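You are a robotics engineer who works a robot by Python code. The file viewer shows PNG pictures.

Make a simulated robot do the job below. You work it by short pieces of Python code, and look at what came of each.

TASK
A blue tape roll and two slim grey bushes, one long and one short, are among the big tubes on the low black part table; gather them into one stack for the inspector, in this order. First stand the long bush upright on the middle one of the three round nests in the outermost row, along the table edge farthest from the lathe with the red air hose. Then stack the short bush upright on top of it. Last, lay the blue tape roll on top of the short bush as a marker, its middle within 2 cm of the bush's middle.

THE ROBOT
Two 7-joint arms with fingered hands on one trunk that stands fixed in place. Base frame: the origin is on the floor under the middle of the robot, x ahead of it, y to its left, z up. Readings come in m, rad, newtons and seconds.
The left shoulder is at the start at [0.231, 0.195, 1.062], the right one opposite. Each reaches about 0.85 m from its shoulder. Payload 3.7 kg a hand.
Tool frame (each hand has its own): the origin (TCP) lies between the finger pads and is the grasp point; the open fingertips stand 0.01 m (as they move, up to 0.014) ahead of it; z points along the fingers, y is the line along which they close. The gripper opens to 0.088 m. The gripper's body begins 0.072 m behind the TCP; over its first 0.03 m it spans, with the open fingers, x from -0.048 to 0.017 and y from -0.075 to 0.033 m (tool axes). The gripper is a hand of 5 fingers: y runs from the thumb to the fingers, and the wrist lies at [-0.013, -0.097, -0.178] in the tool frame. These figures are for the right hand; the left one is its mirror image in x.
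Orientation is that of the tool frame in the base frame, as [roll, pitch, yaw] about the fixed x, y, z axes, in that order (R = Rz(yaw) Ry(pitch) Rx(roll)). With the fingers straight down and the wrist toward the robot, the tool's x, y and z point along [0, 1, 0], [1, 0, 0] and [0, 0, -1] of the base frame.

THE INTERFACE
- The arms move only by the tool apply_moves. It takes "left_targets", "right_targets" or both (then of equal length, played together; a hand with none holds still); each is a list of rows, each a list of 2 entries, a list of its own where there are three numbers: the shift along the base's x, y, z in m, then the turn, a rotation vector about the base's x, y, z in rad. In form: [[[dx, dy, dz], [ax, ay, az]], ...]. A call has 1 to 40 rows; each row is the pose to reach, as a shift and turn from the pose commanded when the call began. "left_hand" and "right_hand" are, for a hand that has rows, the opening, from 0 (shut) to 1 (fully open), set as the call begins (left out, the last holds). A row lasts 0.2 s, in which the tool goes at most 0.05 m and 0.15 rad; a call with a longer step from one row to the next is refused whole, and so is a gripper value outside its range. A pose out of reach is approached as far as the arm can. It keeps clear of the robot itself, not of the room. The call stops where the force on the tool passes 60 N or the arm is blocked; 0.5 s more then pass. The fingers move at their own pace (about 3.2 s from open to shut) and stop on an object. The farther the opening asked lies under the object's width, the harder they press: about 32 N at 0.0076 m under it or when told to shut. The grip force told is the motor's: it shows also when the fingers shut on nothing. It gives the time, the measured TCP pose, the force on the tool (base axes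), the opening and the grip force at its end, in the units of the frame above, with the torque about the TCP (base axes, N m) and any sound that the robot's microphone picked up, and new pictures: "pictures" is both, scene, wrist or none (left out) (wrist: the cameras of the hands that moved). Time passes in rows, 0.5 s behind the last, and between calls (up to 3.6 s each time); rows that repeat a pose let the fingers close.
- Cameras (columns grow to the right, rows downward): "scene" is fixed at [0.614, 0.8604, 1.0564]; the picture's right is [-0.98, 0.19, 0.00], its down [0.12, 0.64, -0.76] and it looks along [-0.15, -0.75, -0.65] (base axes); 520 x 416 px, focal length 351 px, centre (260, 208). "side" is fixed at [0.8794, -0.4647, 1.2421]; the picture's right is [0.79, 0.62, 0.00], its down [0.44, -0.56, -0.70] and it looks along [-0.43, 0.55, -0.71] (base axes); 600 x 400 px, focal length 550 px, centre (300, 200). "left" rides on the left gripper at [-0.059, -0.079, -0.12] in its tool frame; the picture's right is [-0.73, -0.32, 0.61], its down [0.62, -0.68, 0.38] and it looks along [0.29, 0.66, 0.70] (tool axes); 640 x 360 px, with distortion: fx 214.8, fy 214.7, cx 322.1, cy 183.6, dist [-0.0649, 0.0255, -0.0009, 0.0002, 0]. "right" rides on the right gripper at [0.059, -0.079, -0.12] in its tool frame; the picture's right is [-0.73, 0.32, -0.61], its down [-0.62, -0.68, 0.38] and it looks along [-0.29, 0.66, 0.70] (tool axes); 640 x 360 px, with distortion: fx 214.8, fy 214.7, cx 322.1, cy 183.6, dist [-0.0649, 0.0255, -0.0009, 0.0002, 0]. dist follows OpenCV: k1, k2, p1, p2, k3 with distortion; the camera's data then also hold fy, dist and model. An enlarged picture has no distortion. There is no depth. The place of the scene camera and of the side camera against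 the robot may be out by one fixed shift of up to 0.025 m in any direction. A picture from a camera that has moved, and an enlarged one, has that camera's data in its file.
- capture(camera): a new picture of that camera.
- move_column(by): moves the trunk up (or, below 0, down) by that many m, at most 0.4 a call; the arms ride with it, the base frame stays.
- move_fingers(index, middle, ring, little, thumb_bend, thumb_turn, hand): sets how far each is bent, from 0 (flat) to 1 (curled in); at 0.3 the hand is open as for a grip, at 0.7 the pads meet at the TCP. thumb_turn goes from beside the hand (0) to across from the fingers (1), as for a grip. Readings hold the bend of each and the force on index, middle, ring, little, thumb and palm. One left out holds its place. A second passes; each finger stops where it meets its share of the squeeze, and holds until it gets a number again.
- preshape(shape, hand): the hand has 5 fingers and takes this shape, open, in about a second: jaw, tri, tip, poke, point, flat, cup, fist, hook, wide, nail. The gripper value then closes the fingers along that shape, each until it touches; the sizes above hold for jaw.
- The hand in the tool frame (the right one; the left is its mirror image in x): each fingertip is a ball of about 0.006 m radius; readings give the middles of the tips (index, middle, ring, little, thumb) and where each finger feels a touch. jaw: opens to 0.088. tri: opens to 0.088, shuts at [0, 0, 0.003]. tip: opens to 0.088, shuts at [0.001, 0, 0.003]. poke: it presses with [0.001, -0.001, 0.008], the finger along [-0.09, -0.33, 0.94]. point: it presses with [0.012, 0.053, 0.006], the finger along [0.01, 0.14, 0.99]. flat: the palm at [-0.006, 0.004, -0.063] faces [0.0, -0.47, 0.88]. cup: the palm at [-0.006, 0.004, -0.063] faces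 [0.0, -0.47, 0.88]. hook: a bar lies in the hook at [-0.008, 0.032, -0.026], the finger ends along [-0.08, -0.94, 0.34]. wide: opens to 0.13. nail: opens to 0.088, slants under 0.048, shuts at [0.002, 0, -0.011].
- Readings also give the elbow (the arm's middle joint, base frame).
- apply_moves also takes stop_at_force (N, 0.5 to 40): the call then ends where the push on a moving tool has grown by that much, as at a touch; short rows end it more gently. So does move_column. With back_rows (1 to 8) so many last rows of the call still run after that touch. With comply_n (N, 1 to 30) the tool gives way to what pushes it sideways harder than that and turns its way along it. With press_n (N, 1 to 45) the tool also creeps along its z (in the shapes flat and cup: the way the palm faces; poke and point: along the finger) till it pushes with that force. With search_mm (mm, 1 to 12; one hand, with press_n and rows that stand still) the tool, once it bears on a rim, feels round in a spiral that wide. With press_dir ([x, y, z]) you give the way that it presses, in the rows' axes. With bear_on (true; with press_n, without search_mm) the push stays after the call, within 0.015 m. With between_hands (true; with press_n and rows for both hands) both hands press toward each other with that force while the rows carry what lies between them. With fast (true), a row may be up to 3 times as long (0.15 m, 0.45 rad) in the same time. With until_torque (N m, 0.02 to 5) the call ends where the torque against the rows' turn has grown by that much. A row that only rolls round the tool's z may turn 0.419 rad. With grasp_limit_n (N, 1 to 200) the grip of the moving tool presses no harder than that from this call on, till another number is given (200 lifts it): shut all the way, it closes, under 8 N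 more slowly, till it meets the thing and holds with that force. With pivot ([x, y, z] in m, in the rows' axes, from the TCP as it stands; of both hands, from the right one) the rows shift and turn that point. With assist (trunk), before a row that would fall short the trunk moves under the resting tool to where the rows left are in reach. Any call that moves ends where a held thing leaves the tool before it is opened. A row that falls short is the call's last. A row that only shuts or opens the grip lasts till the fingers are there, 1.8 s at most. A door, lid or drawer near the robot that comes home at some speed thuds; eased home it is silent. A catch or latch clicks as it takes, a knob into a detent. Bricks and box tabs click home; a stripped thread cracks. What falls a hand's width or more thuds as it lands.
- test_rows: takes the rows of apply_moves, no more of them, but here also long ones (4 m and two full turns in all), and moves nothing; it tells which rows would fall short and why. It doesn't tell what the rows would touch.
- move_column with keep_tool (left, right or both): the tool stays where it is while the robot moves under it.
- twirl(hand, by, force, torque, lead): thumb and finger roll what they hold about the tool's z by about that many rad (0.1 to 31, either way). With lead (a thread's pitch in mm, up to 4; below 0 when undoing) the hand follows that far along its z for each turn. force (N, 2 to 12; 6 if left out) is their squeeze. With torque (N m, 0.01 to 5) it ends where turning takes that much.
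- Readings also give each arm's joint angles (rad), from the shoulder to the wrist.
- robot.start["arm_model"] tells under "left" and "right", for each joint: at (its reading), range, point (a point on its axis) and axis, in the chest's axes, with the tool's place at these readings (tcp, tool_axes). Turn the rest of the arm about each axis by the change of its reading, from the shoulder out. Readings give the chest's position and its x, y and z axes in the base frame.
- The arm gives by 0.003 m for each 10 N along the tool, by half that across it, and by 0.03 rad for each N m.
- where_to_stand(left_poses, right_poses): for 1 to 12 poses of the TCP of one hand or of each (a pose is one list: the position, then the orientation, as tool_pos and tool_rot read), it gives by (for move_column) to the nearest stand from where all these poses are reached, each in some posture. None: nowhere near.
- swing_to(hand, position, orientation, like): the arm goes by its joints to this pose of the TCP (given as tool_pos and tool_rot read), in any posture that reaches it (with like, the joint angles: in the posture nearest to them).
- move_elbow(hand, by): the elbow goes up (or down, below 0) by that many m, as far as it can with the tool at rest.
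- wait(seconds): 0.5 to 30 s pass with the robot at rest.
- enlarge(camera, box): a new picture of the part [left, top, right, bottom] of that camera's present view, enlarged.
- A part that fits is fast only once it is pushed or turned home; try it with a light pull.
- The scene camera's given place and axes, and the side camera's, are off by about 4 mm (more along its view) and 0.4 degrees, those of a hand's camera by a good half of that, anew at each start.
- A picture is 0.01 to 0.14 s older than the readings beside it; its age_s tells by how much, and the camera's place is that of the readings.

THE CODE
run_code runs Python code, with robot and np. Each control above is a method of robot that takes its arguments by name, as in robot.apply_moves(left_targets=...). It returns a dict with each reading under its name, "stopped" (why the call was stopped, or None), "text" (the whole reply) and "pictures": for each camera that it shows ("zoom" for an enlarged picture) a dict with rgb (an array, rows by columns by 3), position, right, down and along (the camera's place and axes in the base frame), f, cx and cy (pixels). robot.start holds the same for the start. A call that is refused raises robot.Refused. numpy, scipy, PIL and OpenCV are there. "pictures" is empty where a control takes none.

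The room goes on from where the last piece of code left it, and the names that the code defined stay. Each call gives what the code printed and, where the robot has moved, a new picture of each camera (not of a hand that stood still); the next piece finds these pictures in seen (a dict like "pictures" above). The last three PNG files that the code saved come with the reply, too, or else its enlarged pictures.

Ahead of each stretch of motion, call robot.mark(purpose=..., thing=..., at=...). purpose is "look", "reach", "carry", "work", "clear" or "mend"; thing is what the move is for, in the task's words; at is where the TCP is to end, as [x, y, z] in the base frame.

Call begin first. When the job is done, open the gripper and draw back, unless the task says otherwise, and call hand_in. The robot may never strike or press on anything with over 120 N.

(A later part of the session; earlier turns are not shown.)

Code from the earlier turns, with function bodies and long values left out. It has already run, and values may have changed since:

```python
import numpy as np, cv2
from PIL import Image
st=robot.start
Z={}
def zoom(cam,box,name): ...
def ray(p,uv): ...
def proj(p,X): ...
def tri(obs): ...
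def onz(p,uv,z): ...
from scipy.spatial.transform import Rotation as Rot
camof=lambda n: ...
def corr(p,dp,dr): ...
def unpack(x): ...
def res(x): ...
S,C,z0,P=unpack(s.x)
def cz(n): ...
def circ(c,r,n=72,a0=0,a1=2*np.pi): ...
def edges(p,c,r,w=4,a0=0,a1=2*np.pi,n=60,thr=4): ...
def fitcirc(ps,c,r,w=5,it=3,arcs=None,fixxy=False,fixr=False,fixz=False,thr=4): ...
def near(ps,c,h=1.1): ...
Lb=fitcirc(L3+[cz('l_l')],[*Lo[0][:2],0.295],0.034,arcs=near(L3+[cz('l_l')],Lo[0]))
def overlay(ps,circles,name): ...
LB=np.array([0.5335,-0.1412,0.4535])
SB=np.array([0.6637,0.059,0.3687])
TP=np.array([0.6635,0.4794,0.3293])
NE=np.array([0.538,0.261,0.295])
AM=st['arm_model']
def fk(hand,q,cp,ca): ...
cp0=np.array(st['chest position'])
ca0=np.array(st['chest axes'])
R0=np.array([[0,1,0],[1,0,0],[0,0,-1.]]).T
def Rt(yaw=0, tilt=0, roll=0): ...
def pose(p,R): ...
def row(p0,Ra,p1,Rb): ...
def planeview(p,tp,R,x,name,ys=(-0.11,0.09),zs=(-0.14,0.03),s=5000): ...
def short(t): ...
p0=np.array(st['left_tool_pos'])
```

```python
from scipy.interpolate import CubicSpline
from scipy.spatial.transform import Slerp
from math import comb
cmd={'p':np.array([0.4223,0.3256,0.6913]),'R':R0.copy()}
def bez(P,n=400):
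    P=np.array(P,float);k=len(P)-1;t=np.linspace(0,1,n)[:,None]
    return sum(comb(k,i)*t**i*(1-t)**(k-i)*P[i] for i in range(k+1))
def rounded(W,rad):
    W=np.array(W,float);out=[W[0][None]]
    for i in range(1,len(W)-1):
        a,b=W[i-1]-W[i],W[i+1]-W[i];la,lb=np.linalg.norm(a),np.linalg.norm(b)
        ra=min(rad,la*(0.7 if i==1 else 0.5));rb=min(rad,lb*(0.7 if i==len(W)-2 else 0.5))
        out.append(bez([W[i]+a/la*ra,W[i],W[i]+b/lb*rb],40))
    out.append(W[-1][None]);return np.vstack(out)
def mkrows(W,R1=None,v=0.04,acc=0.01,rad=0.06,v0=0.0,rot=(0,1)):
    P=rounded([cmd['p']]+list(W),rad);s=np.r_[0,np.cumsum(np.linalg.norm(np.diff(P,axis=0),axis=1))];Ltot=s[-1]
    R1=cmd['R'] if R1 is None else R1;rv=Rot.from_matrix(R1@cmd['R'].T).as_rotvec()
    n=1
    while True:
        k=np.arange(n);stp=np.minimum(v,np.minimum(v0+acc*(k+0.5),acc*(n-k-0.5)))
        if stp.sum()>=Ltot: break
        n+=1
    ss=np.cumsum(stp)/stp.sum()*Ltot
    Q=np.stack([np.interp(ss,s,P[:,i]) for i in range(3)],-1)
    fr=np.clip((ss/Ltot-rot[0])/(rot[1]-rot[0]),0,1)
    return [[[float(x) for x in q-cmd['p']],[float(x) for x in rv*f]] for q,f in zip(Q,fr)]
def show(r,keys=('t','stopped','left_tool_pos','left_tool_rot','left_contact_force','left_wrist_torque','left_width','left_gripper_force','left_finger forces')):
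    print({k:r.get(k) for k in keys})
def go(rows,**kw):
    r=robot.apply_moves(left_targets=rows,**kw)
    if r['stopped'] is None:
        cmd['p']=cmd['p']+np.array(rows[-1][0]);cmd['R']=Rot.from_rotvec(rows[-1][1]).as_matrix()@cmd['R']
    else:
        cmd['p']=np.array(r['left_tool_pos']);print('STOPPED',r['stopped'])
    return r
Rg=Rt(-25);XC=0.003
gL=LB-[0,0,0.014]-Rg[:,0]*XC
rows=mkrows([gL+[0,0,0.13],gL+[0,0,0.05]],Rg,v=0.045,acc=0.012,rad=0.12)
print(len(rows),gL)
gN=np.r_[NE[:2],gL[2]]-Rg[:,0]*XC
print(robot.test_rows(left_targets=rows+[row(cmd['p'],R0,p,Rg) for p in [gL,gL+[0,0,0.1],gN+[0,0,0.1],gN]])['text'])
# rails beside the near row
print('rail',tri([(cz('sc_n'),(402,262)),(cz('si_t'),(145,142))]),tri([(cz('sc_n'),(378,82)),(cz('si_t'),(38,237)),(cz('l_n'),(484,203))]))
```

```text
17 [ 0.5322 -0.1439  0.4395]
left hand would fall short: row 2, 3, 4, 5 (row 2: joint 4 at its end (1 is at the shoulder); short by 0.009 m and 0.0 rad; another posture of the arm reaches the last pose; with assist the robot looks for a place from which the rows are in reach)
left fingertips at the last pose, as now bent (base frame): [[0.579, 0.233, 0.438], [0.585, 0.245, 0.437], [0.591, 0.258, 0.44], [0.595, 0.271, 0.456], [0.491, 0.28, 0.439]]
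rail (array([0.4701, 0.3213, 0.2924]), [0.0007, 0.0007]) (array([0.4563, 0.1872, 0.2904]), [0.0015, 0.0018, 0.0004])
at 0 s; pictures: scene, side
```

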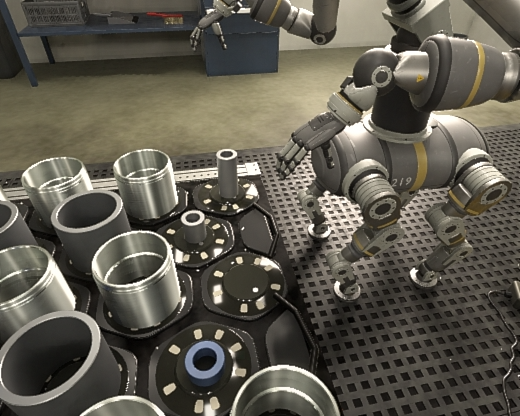

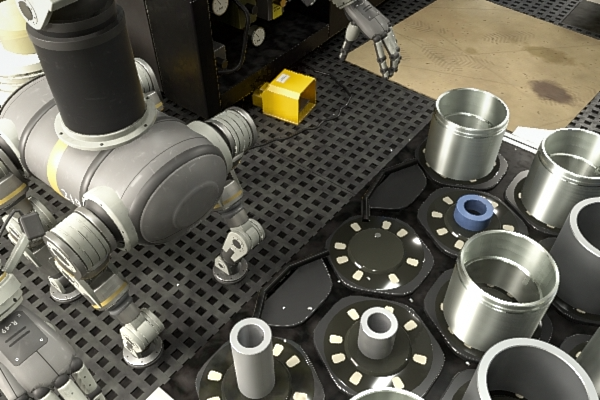

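```python
rows=mkrows([[0.485,0.22,0.62],gL+[0,0,0.12],gL+[0,0,0.045]],Rg,v=0.045,acc=0.012,rad=0.12)
t=robot.test_rows(left_targets=rows+[row(cmd['p'],R0,p,Rg) for p in [gL,gL+[0,0,0.1],gN+[0,0,0.1],gN]])['text'];print(t)
if t.startswith('every'):
    robot.mark(purpose='reach',thing='long bush',at=[float(x) for x in gL])
    r=go(rows,left_hand=1.0);print(r['text']);print(cmd)
```

```text
every row is in reach
left fingertips at the last pose, as now bent (base frame): [[0.579, 0.233, 0.438], [0.585, 0.245, 0.437], [0.591, 0.258, 0.44], [0.595, 0.271, 0.456], [0.491, 0.28, 0.439]]
t: 3.9
left_tool_pos: [0.5314, -0.1437, 0.4854]
left_tool_rot: [-3.141, -0.001, 1.137]
left_contact_force: [0.1, -0.4, 0.4]
left_wrist_torque: [0.03, 0.03, 0.01]
left_width: 0.0877
left_gripper_force: 0.0
left_shape: jaw
left_bend: [0.3, 0.3, 0.3, 0.3, 0.3, 0.97]
left_finger forces: [0.1, 0.0, 0.0, 0.0, 0.1, 0.1]
left_fingertips: [[-0.0045, 0.0488, 0.0024], [0.0086, 0.05, 0.0033], [0.0231, 0.0496, 0.0003], [0.0358, 0.0478, -0.0162], [-0.001, -0.0494, 0.0013]]
left_joint angles: [0.791, -0.023, -1.028, 1.347, -0.33, -0.918, 0.75]
left_elbow: [0.2903, 0.1612, 0.737]
right_tool_pos: [0.5428, -0.402, 0.7141]
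right_tool_rot: [3.142, 0.0, 1.573]
right_contact_force: [0.2, 0.4, 0.4]
right_wrist_torque: [-0.02, 0.02, -0.02]
right_width: 0.0881
right_gripper_force: 0.1
right_shape: jaw
right_bend: [0.3, 0.3, 0.3, 0.3, 0.3, 0.97]
right_finger forces: [0.0, 0.0, 0.1, 0.1, 0.0, 0.1]
right_fingertips: [[0.005, 0.0487, 0.0018], [-0.0092, 0.051, 0.0027], [-0.0226, 0.0499, 0.0009], [-0.0354, 0.0482, -0.016], [-0.0005, -0.049, 0.0007]]
right_joint angles: [0.367, 0.431, 0.557, 2.176, 0.7, -1.414, -0.159]
right_elbow: [0.1671, -0.3482, 0.7717]
left joints allow a turn about the tool's z of: [2.269, -0.873]
trunk travel left (down, up): [-0.091, 0.324]
chest position: [0.2153, 0.0003, 1.0739]
chest axes: [[0.7867, 0.0, -0.6174], [0.0, 1.0, 0.0], [0.6174, 0.0, 0.7867]]
{'p': array([ 0.5322, -0.1439,  0.4845]), 'R': array([[ 0.4226,  0.9063,  0.    ],
       [ 0.9063, -0.4226,  0.    ],
       [ 0.    ,  0.    , -1.    ]])}
at 4 s; pictures: scene, left, side
```

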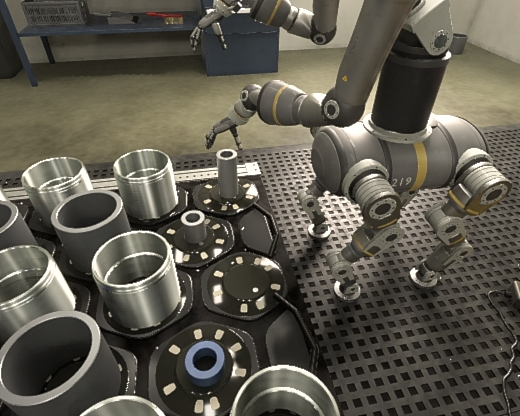

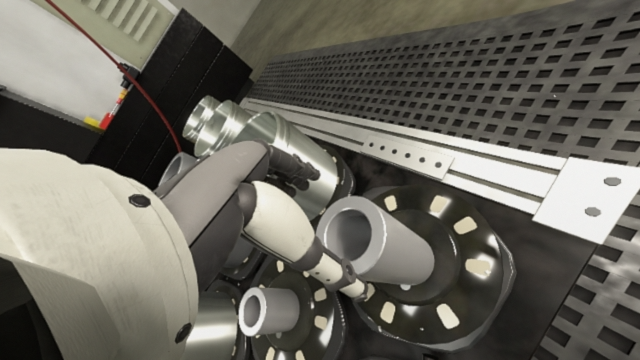

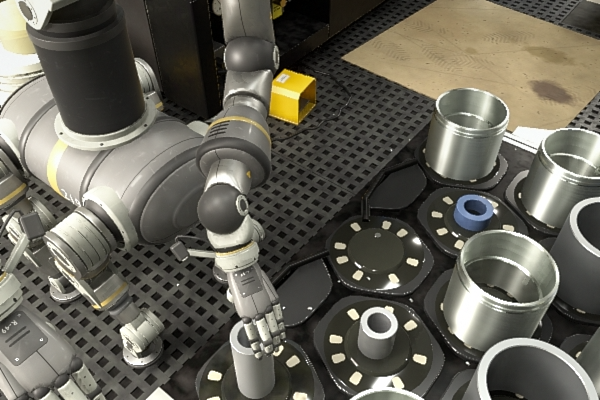

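```python
def zq(cam,box,name):
    p=robot.enlarge(camera=cam,box=[int(b) for b in box])['pictures']['zoom'];Z[name]=p;return p
def Rof(r): return Rot.from_euler('xyz',r['left_tool_rot']).as_matrix()
def lcorr(p,R):
    D=R@R0.T;return corr(p,D@C['left'][0],D@C['left'][1])
def tipsw(r): return np.array(r['left_tool_pos'])+np.array(r['left_fingertips'])@Rof(r).T
a=zq('left',[280,170,470,310],'l_1');zq('scene',[190,110,270,180],'sc_1');zq('side',[200,290,320,380],'si_1')
for p in [a,lcorr(a,Rof(r))]:
    print(fitcirc([p],LB,0.034,w=10,it=4,fixr=True),fitcirc([p],LB,0.0222,w=10,it=4,fixr=True),fitcirc([p],LB,0.034,w=10,it=4,fixz=True))
overlay([lcorr(a,Rof(r)),cz('sc_1'),cz('si_1')],[(LB,0.034),(LB,0.022)]+[(t,0.0004) for t in tipsw(r)],'o.png')
```

```text
(array([ 0.534 , -0.1404,  0.4554]), np.float64(0.03399999906840767), 0.20276132892018892, [54]) (array([ 0.5355, -0.1405,  0.4525]), np.float64(0.02219999898548925), 0.10545408240376745, [56]) (array([ 0.5352, -0.1402,  0.4535]), np.float64(0.03436054958717538), 0.19550741201863897, [54])
(array([ 0.5325, -0.1401,  0.4555]), np.float64(0.033999999179869726), 0.1861483622938795, [53]) (array([ 0.5338, -0.1401,  0.4529]), np.float64(0.022199998941806475), 0.11118340801536883, [56]) (array([ 0.5337, -0.1398,  0.4535]), np.float64(0.03437492936050825), 0.15830285142975908, [52])
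at 4 s; pictures: o.png
```

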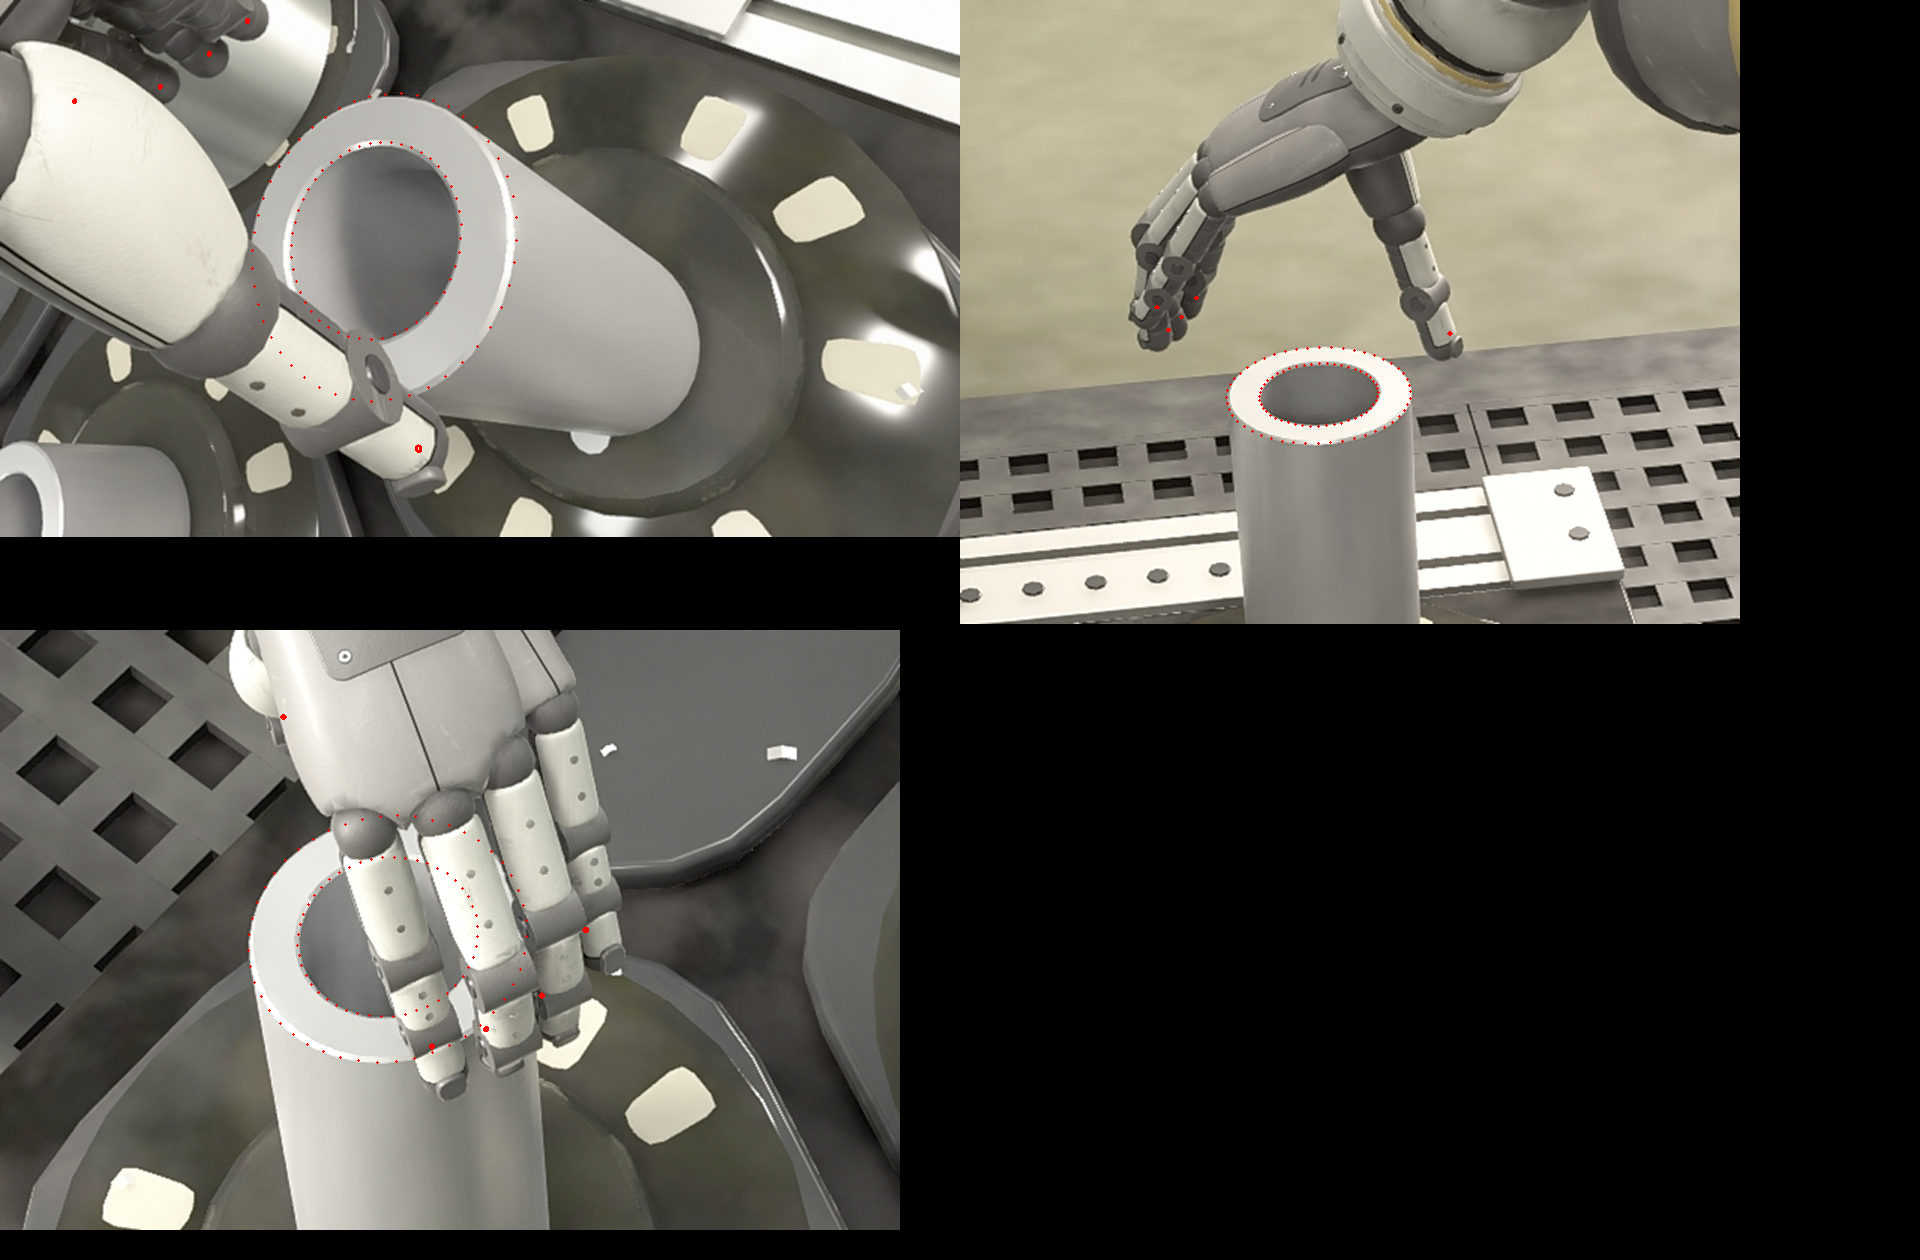

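```python
LBt=np.array([0.533,-0.1405,0.455])
gL=LBt-[0,0,0.0145]-Rg[:,0]*XC
robot.mark(purpose='reach',thing='long bush',at=[float(x) for x in gL])
r=go(mkrows([gL],v=0.014,acc=0.006));show(r)
HOLD=[[0.,0.,0.],[0.,0.,0.]]
if r['stopped'] is None and max(r['left_finger forces'])<2:
    r=go([HOLD]*2,left_hand=0.6);print(r['text'])
    a=zq('left',[250,130,450,310],'l_1');zq('scene',[190,115,270,205],'sc_1');zq('side',[200,300,320,400],'si_1')
    overlay([lcorr(a,Rof(r)),cz('sc_1'),cz('si_1')],[(LB,0.034),Lb[:2]],'o.png')
```

```text
{'t': 5.5, 'stopped': None, 'left_tool_pos': [0.5321, -0.1428, 0.4395], 'left_tool_rot': [-3.141, -0.001, 1.137], 'left_contact_force': [0.1, 0.0, -0.2], 'left_wrist_torque': [0.02, -0.01, 0.02], 'left_width': 0.0877, 'left_gripper_force': 0.0, 'left_finger forces': [0.0, 0.0, 0.1, 0.0, 0.0, 0.0]}
t: 7.2
left_tool_pos: [0.5314, -0.1444, 0.4424]
left_tool_rot: [-3.139, -0.001, 1.139]
left_contact_force: [-1.8, 0.9, 0.1]
left_mean force: [-1.49, 0.82, 0.86]
left_wrist_torque: [0.01, 0.0, 0.0]
left_width: 0.0512
left_gripper_force: 8.6
left_shape: jaw
left_bend: [0.43, 0.43, 0.47, 0.49, 0.49, 0.99]
left_finger forces: [10.8, 5.3, 1.3, 0.0, 19.5, 0.1]
left_fingertips: [[-0.0057, 0.0357, 0.0039], [0.0087, 0.035, 0.002], [0.0231, 0.0303, 0.0003], [0.0352, 0.0288, -0.0089], [-0.0001, -0.0346, 0.0028]]
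left_touch: [[-0.0055, 0.0327, 0.0025], [0.009, 0.0322, 0.0032], [0.0194, 0.0287, 0.0002], -, [-0.0004, -0.0307, 0.0024]]
left_joint angles: [0.876, -0.03, -1.154, 1.147, -0.344, -0.805, 0.939]
left_elbow: [0.3105, 0.1564, 0.7395]
right_tool_pos: [0.5426, -0.4021, 0.7141]
right_tool_rot: [3.142, 0.0, 1.573]
right_contact_force: [0.4, 0.0, 0.2]
right_mean force: [0.16, 0.08, 0.18]
right_wrist_torque: [-0.03, 0.0, -0.03]
right_width: 0.0881
right_gripper_force: 0.1
right_shape: jaw
right_bend: [0.3, 0.3, 0.3, 0.3, 0.3, 0.97]
right_finger forces: [0.0, 0.1, 0.1, 0.1, 0.0, 0.0]
right_fingertips: [[0.005, 0.0487, 0.0018], [-0.0092, 0.051, 0.0027], [-0.0226, 0.0499, 0.0009], [-0.0354, 0.0482, -0.016], [-0.0005, -0.049, 0.0007]]
right_joint angles: [0.367, 0.431, 0.557, 2.178, 0.7, -1.414, -0.159]
right_elbow: [0.1661, -0.3504, 0.7729]
left joints allow a turn about the tool's z of: [0.873, -0.873]
trunk travel left (down, up): [-0.091, 0.324]
chest position: [0.2154, 0.0003, 1.0737]
chest axes: [[0.7862, 0.0, -0.6179], [0.0, 1.0, 0.0], [0.6179, 0.0, 0.7862]]
at 7 s; pictures: scene, left, side, o.png
```

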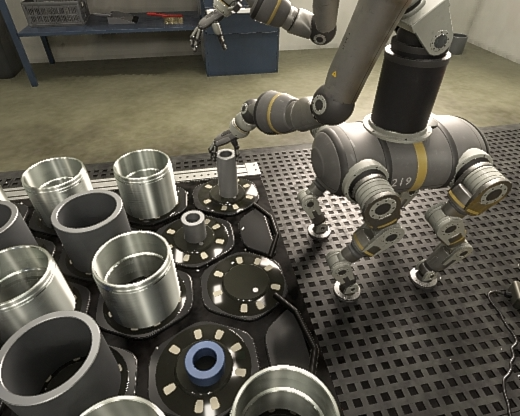

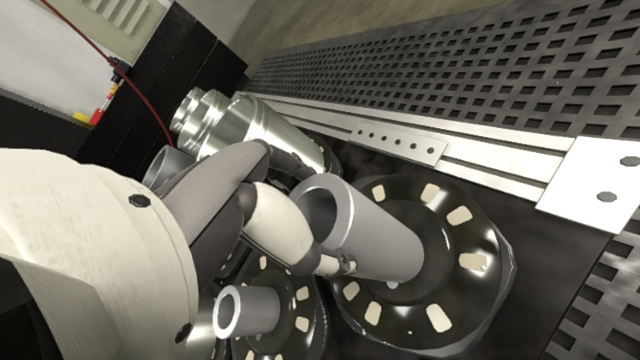

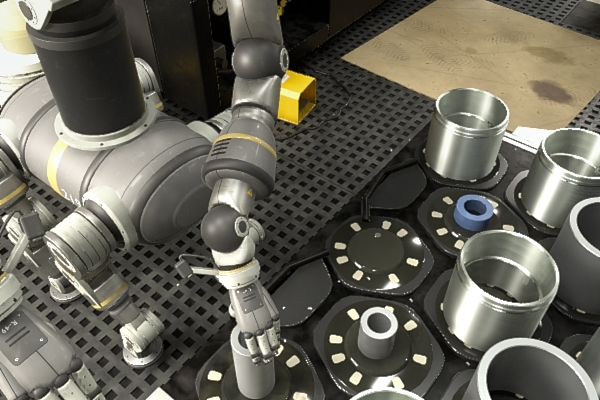

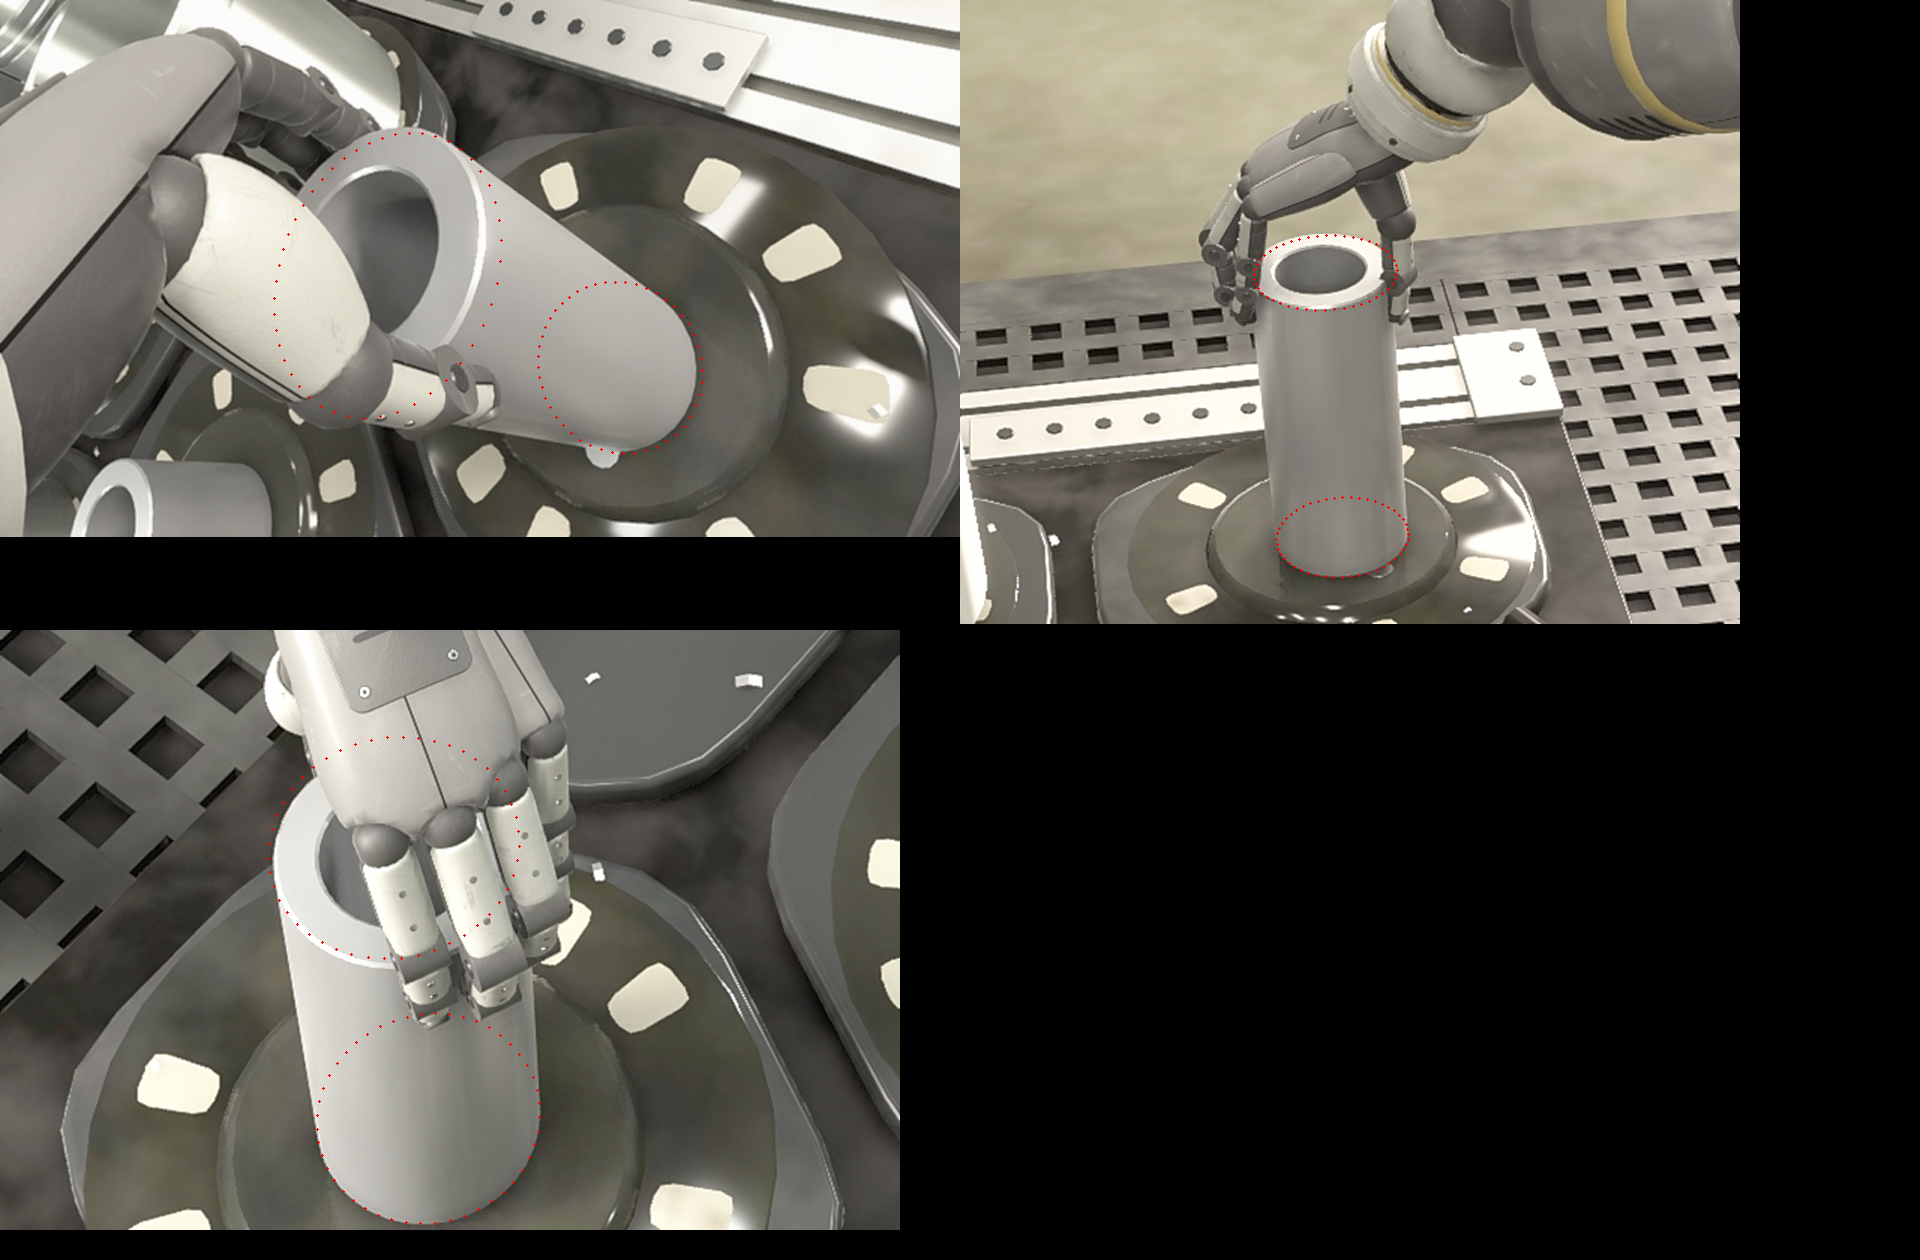

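```python
gN=np.r_[NE[:2],gL[2]]-Rg[:,0]*XC
robot.mark(purpose='carry',thing='long bush',at=[float(x) for x in gN])
rows=[[[0,0,z],[0,0,0]] for z in [0.001,0.004,0.010,0.018,0.026,0.031,0.033]]
r=go(rows,left_hand=0.5);show(r);print(r['left_touch'],r['left_fingertips'])
a=zq('left',[250,130,450,310],'l_1');zq('scene',[190,110,270,200],'sc_1');zq('side',[200,295,320,400],'si_1')
dz=np.array([0,0,0.032])
overlay([lcorr(a,Rof(r)),cz('sc_1'),cz('si_1')],[(LB+dz,0.034),(Lb[0]+dz,0.034)],'o.png')
```

```text
{'t': 9.2, 'stopped': None, 'left_tool_pos': [0.5321, -0.1432, 0.4752], 'left_tool_rot': [-3.139, -0.001, 1.139], 'left_contact_force': [-0.2, 0.2, -9.4], 'left_wrist_torque': [0.01, -0.02, 0.01], 'left_width': 0.0503, 'left_gripper_force': 26.8, 'left_finger forces': [14.7, 7.9, 2.9, 0.0, 24.9, 0.1]}
[[-0.0056, 0.0319, 0.0035], [0.0088, 0.032, 0.0031], [0.0211, 0.027, 0.0003], None, [0.0005, -0.0309, 0.0032]] [[-0.0048, 0.0351, 0.002], [0.0087, 0.035, 0.002], [0.0227, 0.0297, 0.0], [0.0357, 0.0297, -0.011], [-0.0001, -0.0346, 0.0028]]
at 9 s; pictures: scene, left, side, o.png
```

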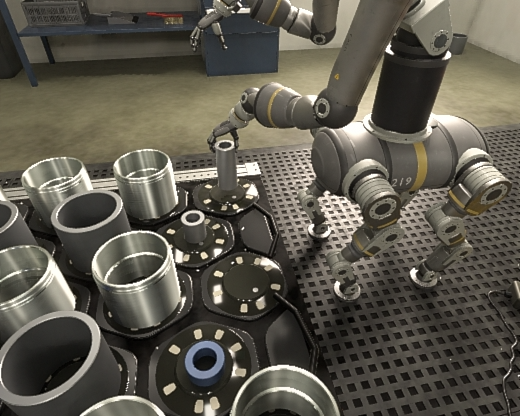

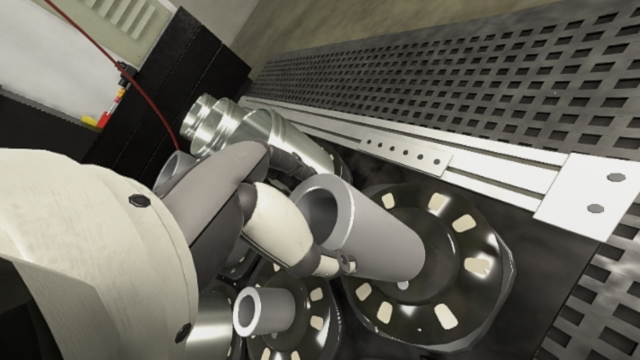

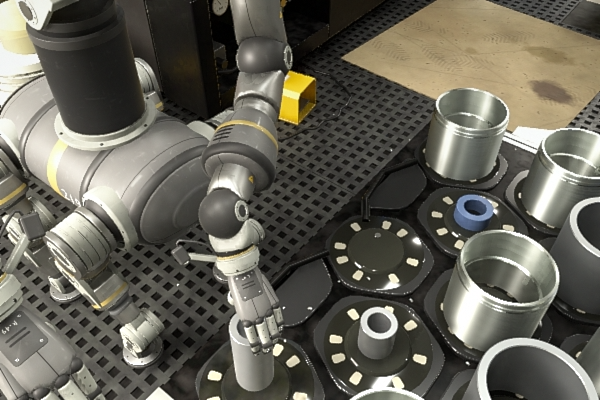

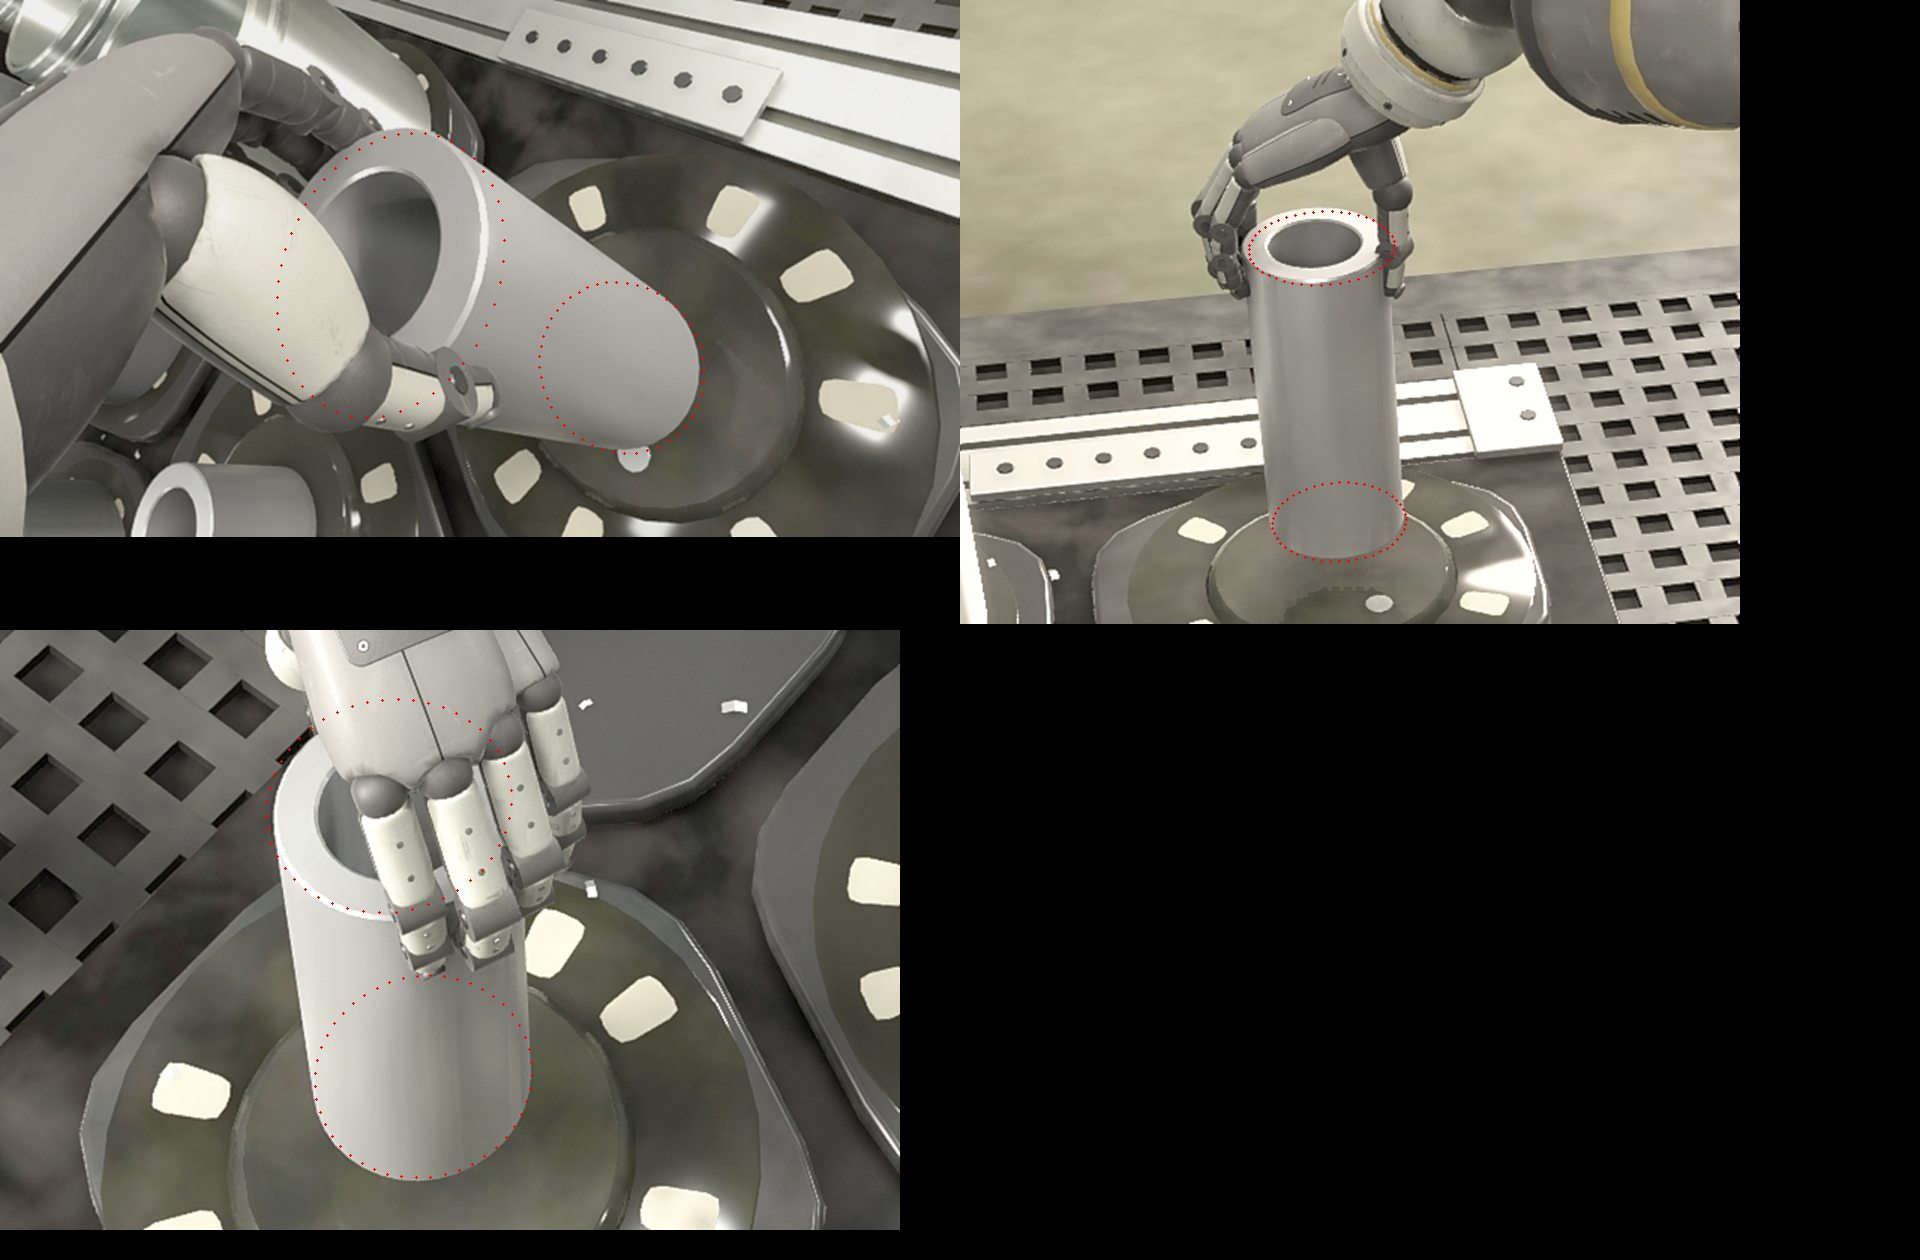

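```python
gN=np.array([0.5352,0.259,0.4415])
robot.mark(purpose='carry',thing='long bush',at=[float(x) for x in gN])
rows=mkrows([cmd['p']+[0,0.06,0.02],gN+[0,0,0.055],gN+[0,0,0.013]],v=0.032,acc=0.006,rad=0.06)
t=robot.test_rows(left_targets=rows)['text'];print(len(rows),t)
if t.startswith('every'):
    r=go(rows);show(r);print(r['left_touch'],r['left_joint angles'])
    a=zq('left',[250,130,490,330],'l_1');zq('scene',[180,205,310,315],'sc_1');zq('side',[310,170,460,280],'si_1')
    b=NE+[0,0,0.013]
    overlay([lcorr(a,Rof(r)),cz('sc_1'),cz('si_1')],[(b+[0,0,0.1585],0.034),(b,0.034),(NE,0.0606)],'o.png')
```

```text
19 every row is in reach
left fingertips at the last pose, as now bent (base frame): [[0.564, 0.239, 0.452], [0.57, 0.252, 0.452], [0.572, 0.267, 0.455], [0.577, 0.279, 0.466], [0.504, 0.273, 0.452]]
{'t': 13.4, 'stopped': None, 'left_tool_pos': [0.5357, 0.2588, 0.4554], 'left_tool_rot': [-3.141, -0.001, 1.137], 'left_contact_force': [-0.3, 0.3, -9.0], 'left_wrist_torque': [0.01, 0.01, -0.01], 'left_width': 0.0502, 'left_gripper_force': 24.8, 'left_finger forces': [14.3, 8.4, 3.2, 0.0, 25.1, 0.0]}
[[-0.0064, 0.0325, 0.0023], [0.0089, 0.0315, 0.0025], [0.0211, 0.0272, -0.0006], None, [-0.0004, -0.031, 0.0028]] [0.777, 0.923, -1.031, 1.567, 0.129, -0.319, 0.778]
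at 13 s; pictures: scene, left, side, o.png
```

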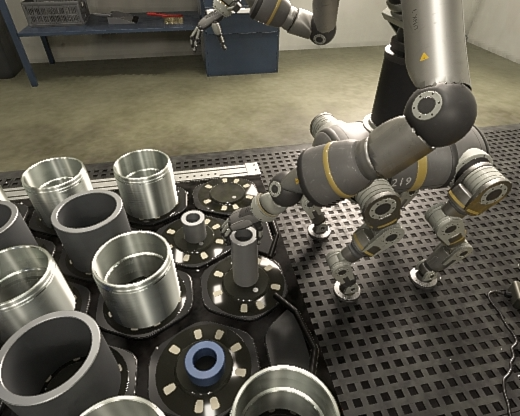

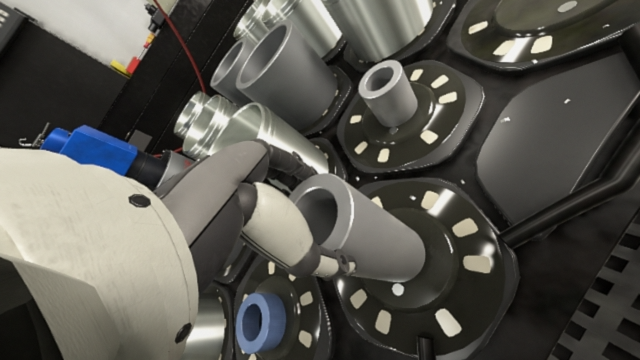

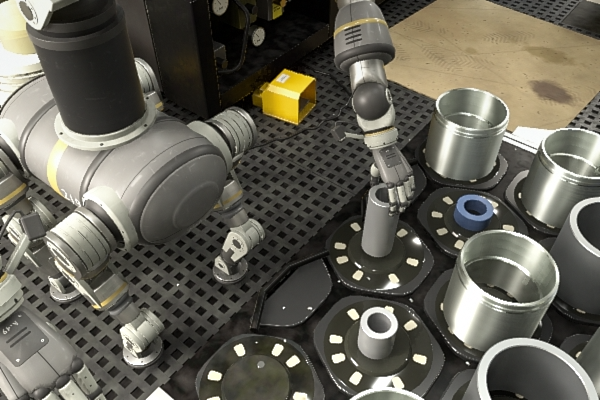

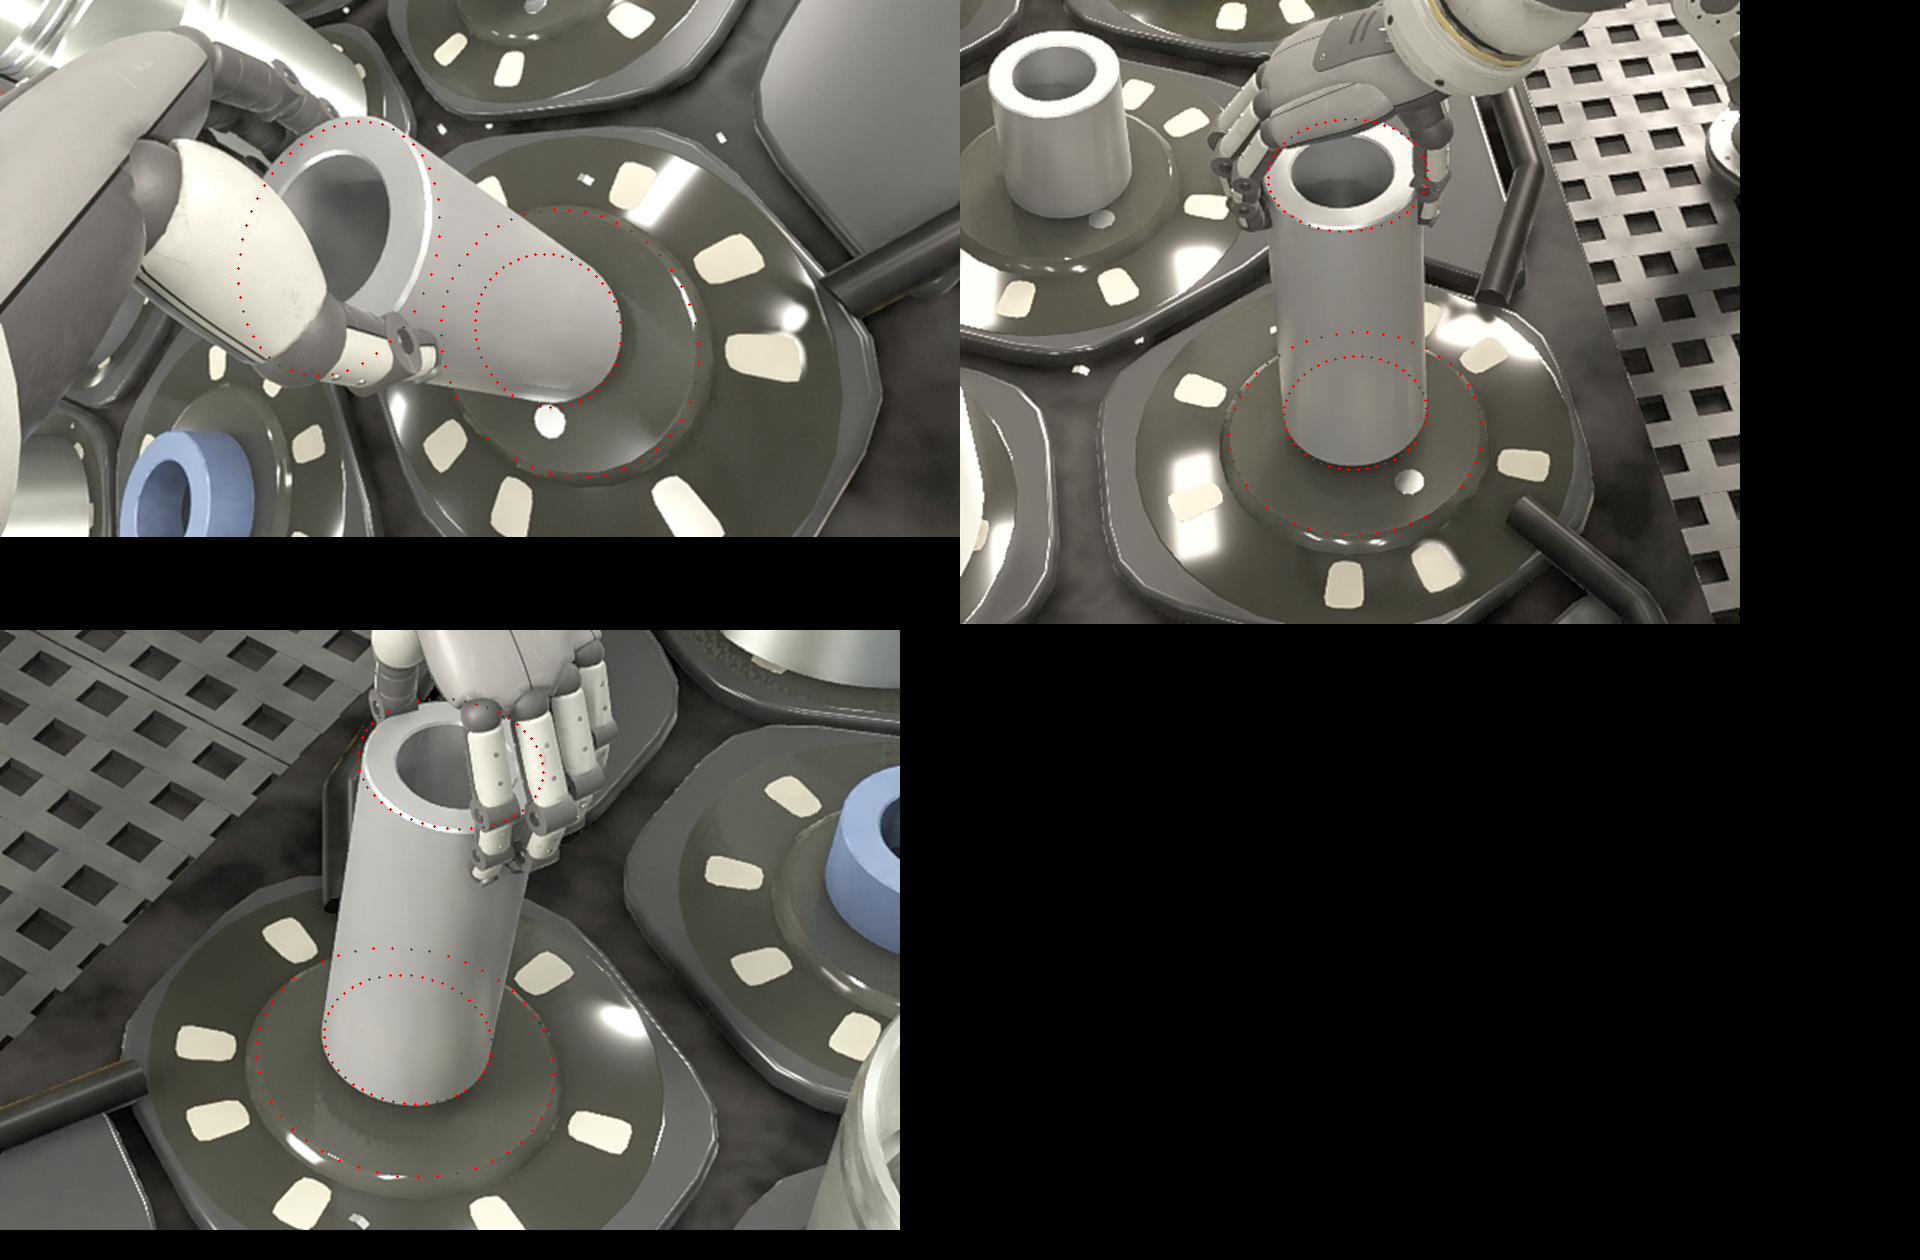

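```python
robot.mark(purpose='carry',thing='long bush',at=[float(x) for x in gN])
zs=[0.003,0.007,0.010,0.0115]+list(np.arange(0.0125,0.021,0.001))
r=go([[[0,0.0005,-float(z)],[0,0,0]] for z in zs],stop_at_force=6);print(r['text'].split('right_tool_pos')[0])
```

```text
STOPPED stopped in row 10 (left hand): the force on the tool changed by as much as was asked; the commanded pose now lies on the row's line, as far along as the tool got
t: 15.9
left_tool_pos: [0.5346, 0.2591, 0.4415]
left_tool_rot: [-3.141, -0.001, 1.139]
left_contact_force: [-1.4, -0.3, -7.1]
left_wrist_torque: [-0.04, -0.06, 0.01]
left_width: 0.0499
left_gripper_force: 24.7
left_shape: jaw
left_bend: [0.43, 0.44, 0.49, 0.5, 0.52, 0.98]
left_finger forces: [15.0, 7.5, 3.9, 0.0, 24.6, 0.1]
left_fingertips: [[-0.0048, 0.0352, 0.003], [0.0087, 0.035, 0.002], [0.0227, 0.0297, 0.0], [0.0357, 0.0297, -0.011], [-0.0015, -0.0345, 0.0029]]
left_touch: [[-0.0051, 0.0321, 0.0036], [0.0093, 0.0306, 0.0034], [0.0205, 0.0271, 0.0002], -, [-0.0022, -0.0309, 0.0031]]
left_joint angles: [0.771, 0.89, -1.028, 1.508, 0.117, -0.288, 0.77]
left_elbow: [0.2711, 0.4372, 0.8334]
at 16 s; pictures: scene, left, side
```

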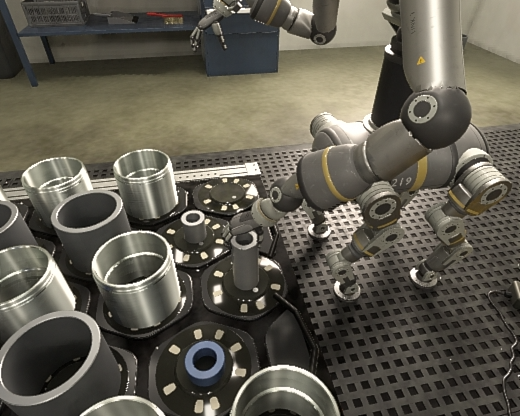

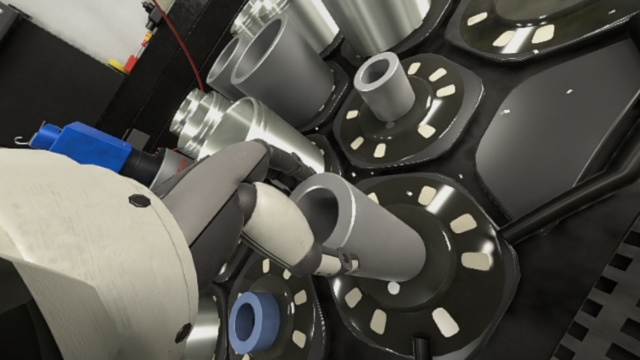

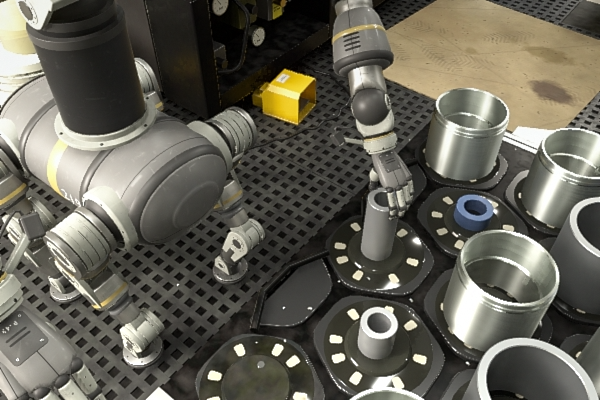

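```python
robot.mark(purpose='clear',thing='long bush',at=[float(x) for x in cmd['p']+[0,0,0.045]])
r=go([HOLD],left_hand=1.0);show(r)
zq('scene',[190,215,300,305],'sc_1');zq('side',[310,175,460,275],'si_1')
ps=[cz('sc_1'),cz('si_1')]
print(fitcirc(ps,NE,0.034,arcs=near(ps,NE)))
overlay(ps,[(NE+[0,0,0.1585],0.034),(NE,0.034),(NE,0.0606)],'o.png')
```

```text
{'t': 17.6, 'stopped': None, 'left_tool_pos': [0.5345, 0.2591, 0.4413], 'left_tool_rot': [-3.141, -0.001, 1.139], 'left_contact_force': [-0.7, 1.1, 0.3], 'left_wrist_torque': [0.01, -0.01, -0.01], 'left_width': 0.0823, 'left_gripper_force': 0.0, 'left_finger forces': [0.0, 0.0, 0.0, 0.0, 0.0, 0.0]}
(array([0.5374, 0.2597, 0.295 ]), np.float64(0.03393167363573754), 0.03990355582446023, [60, 60])
at 18 s; pictures: scene, left, side, o.png
```

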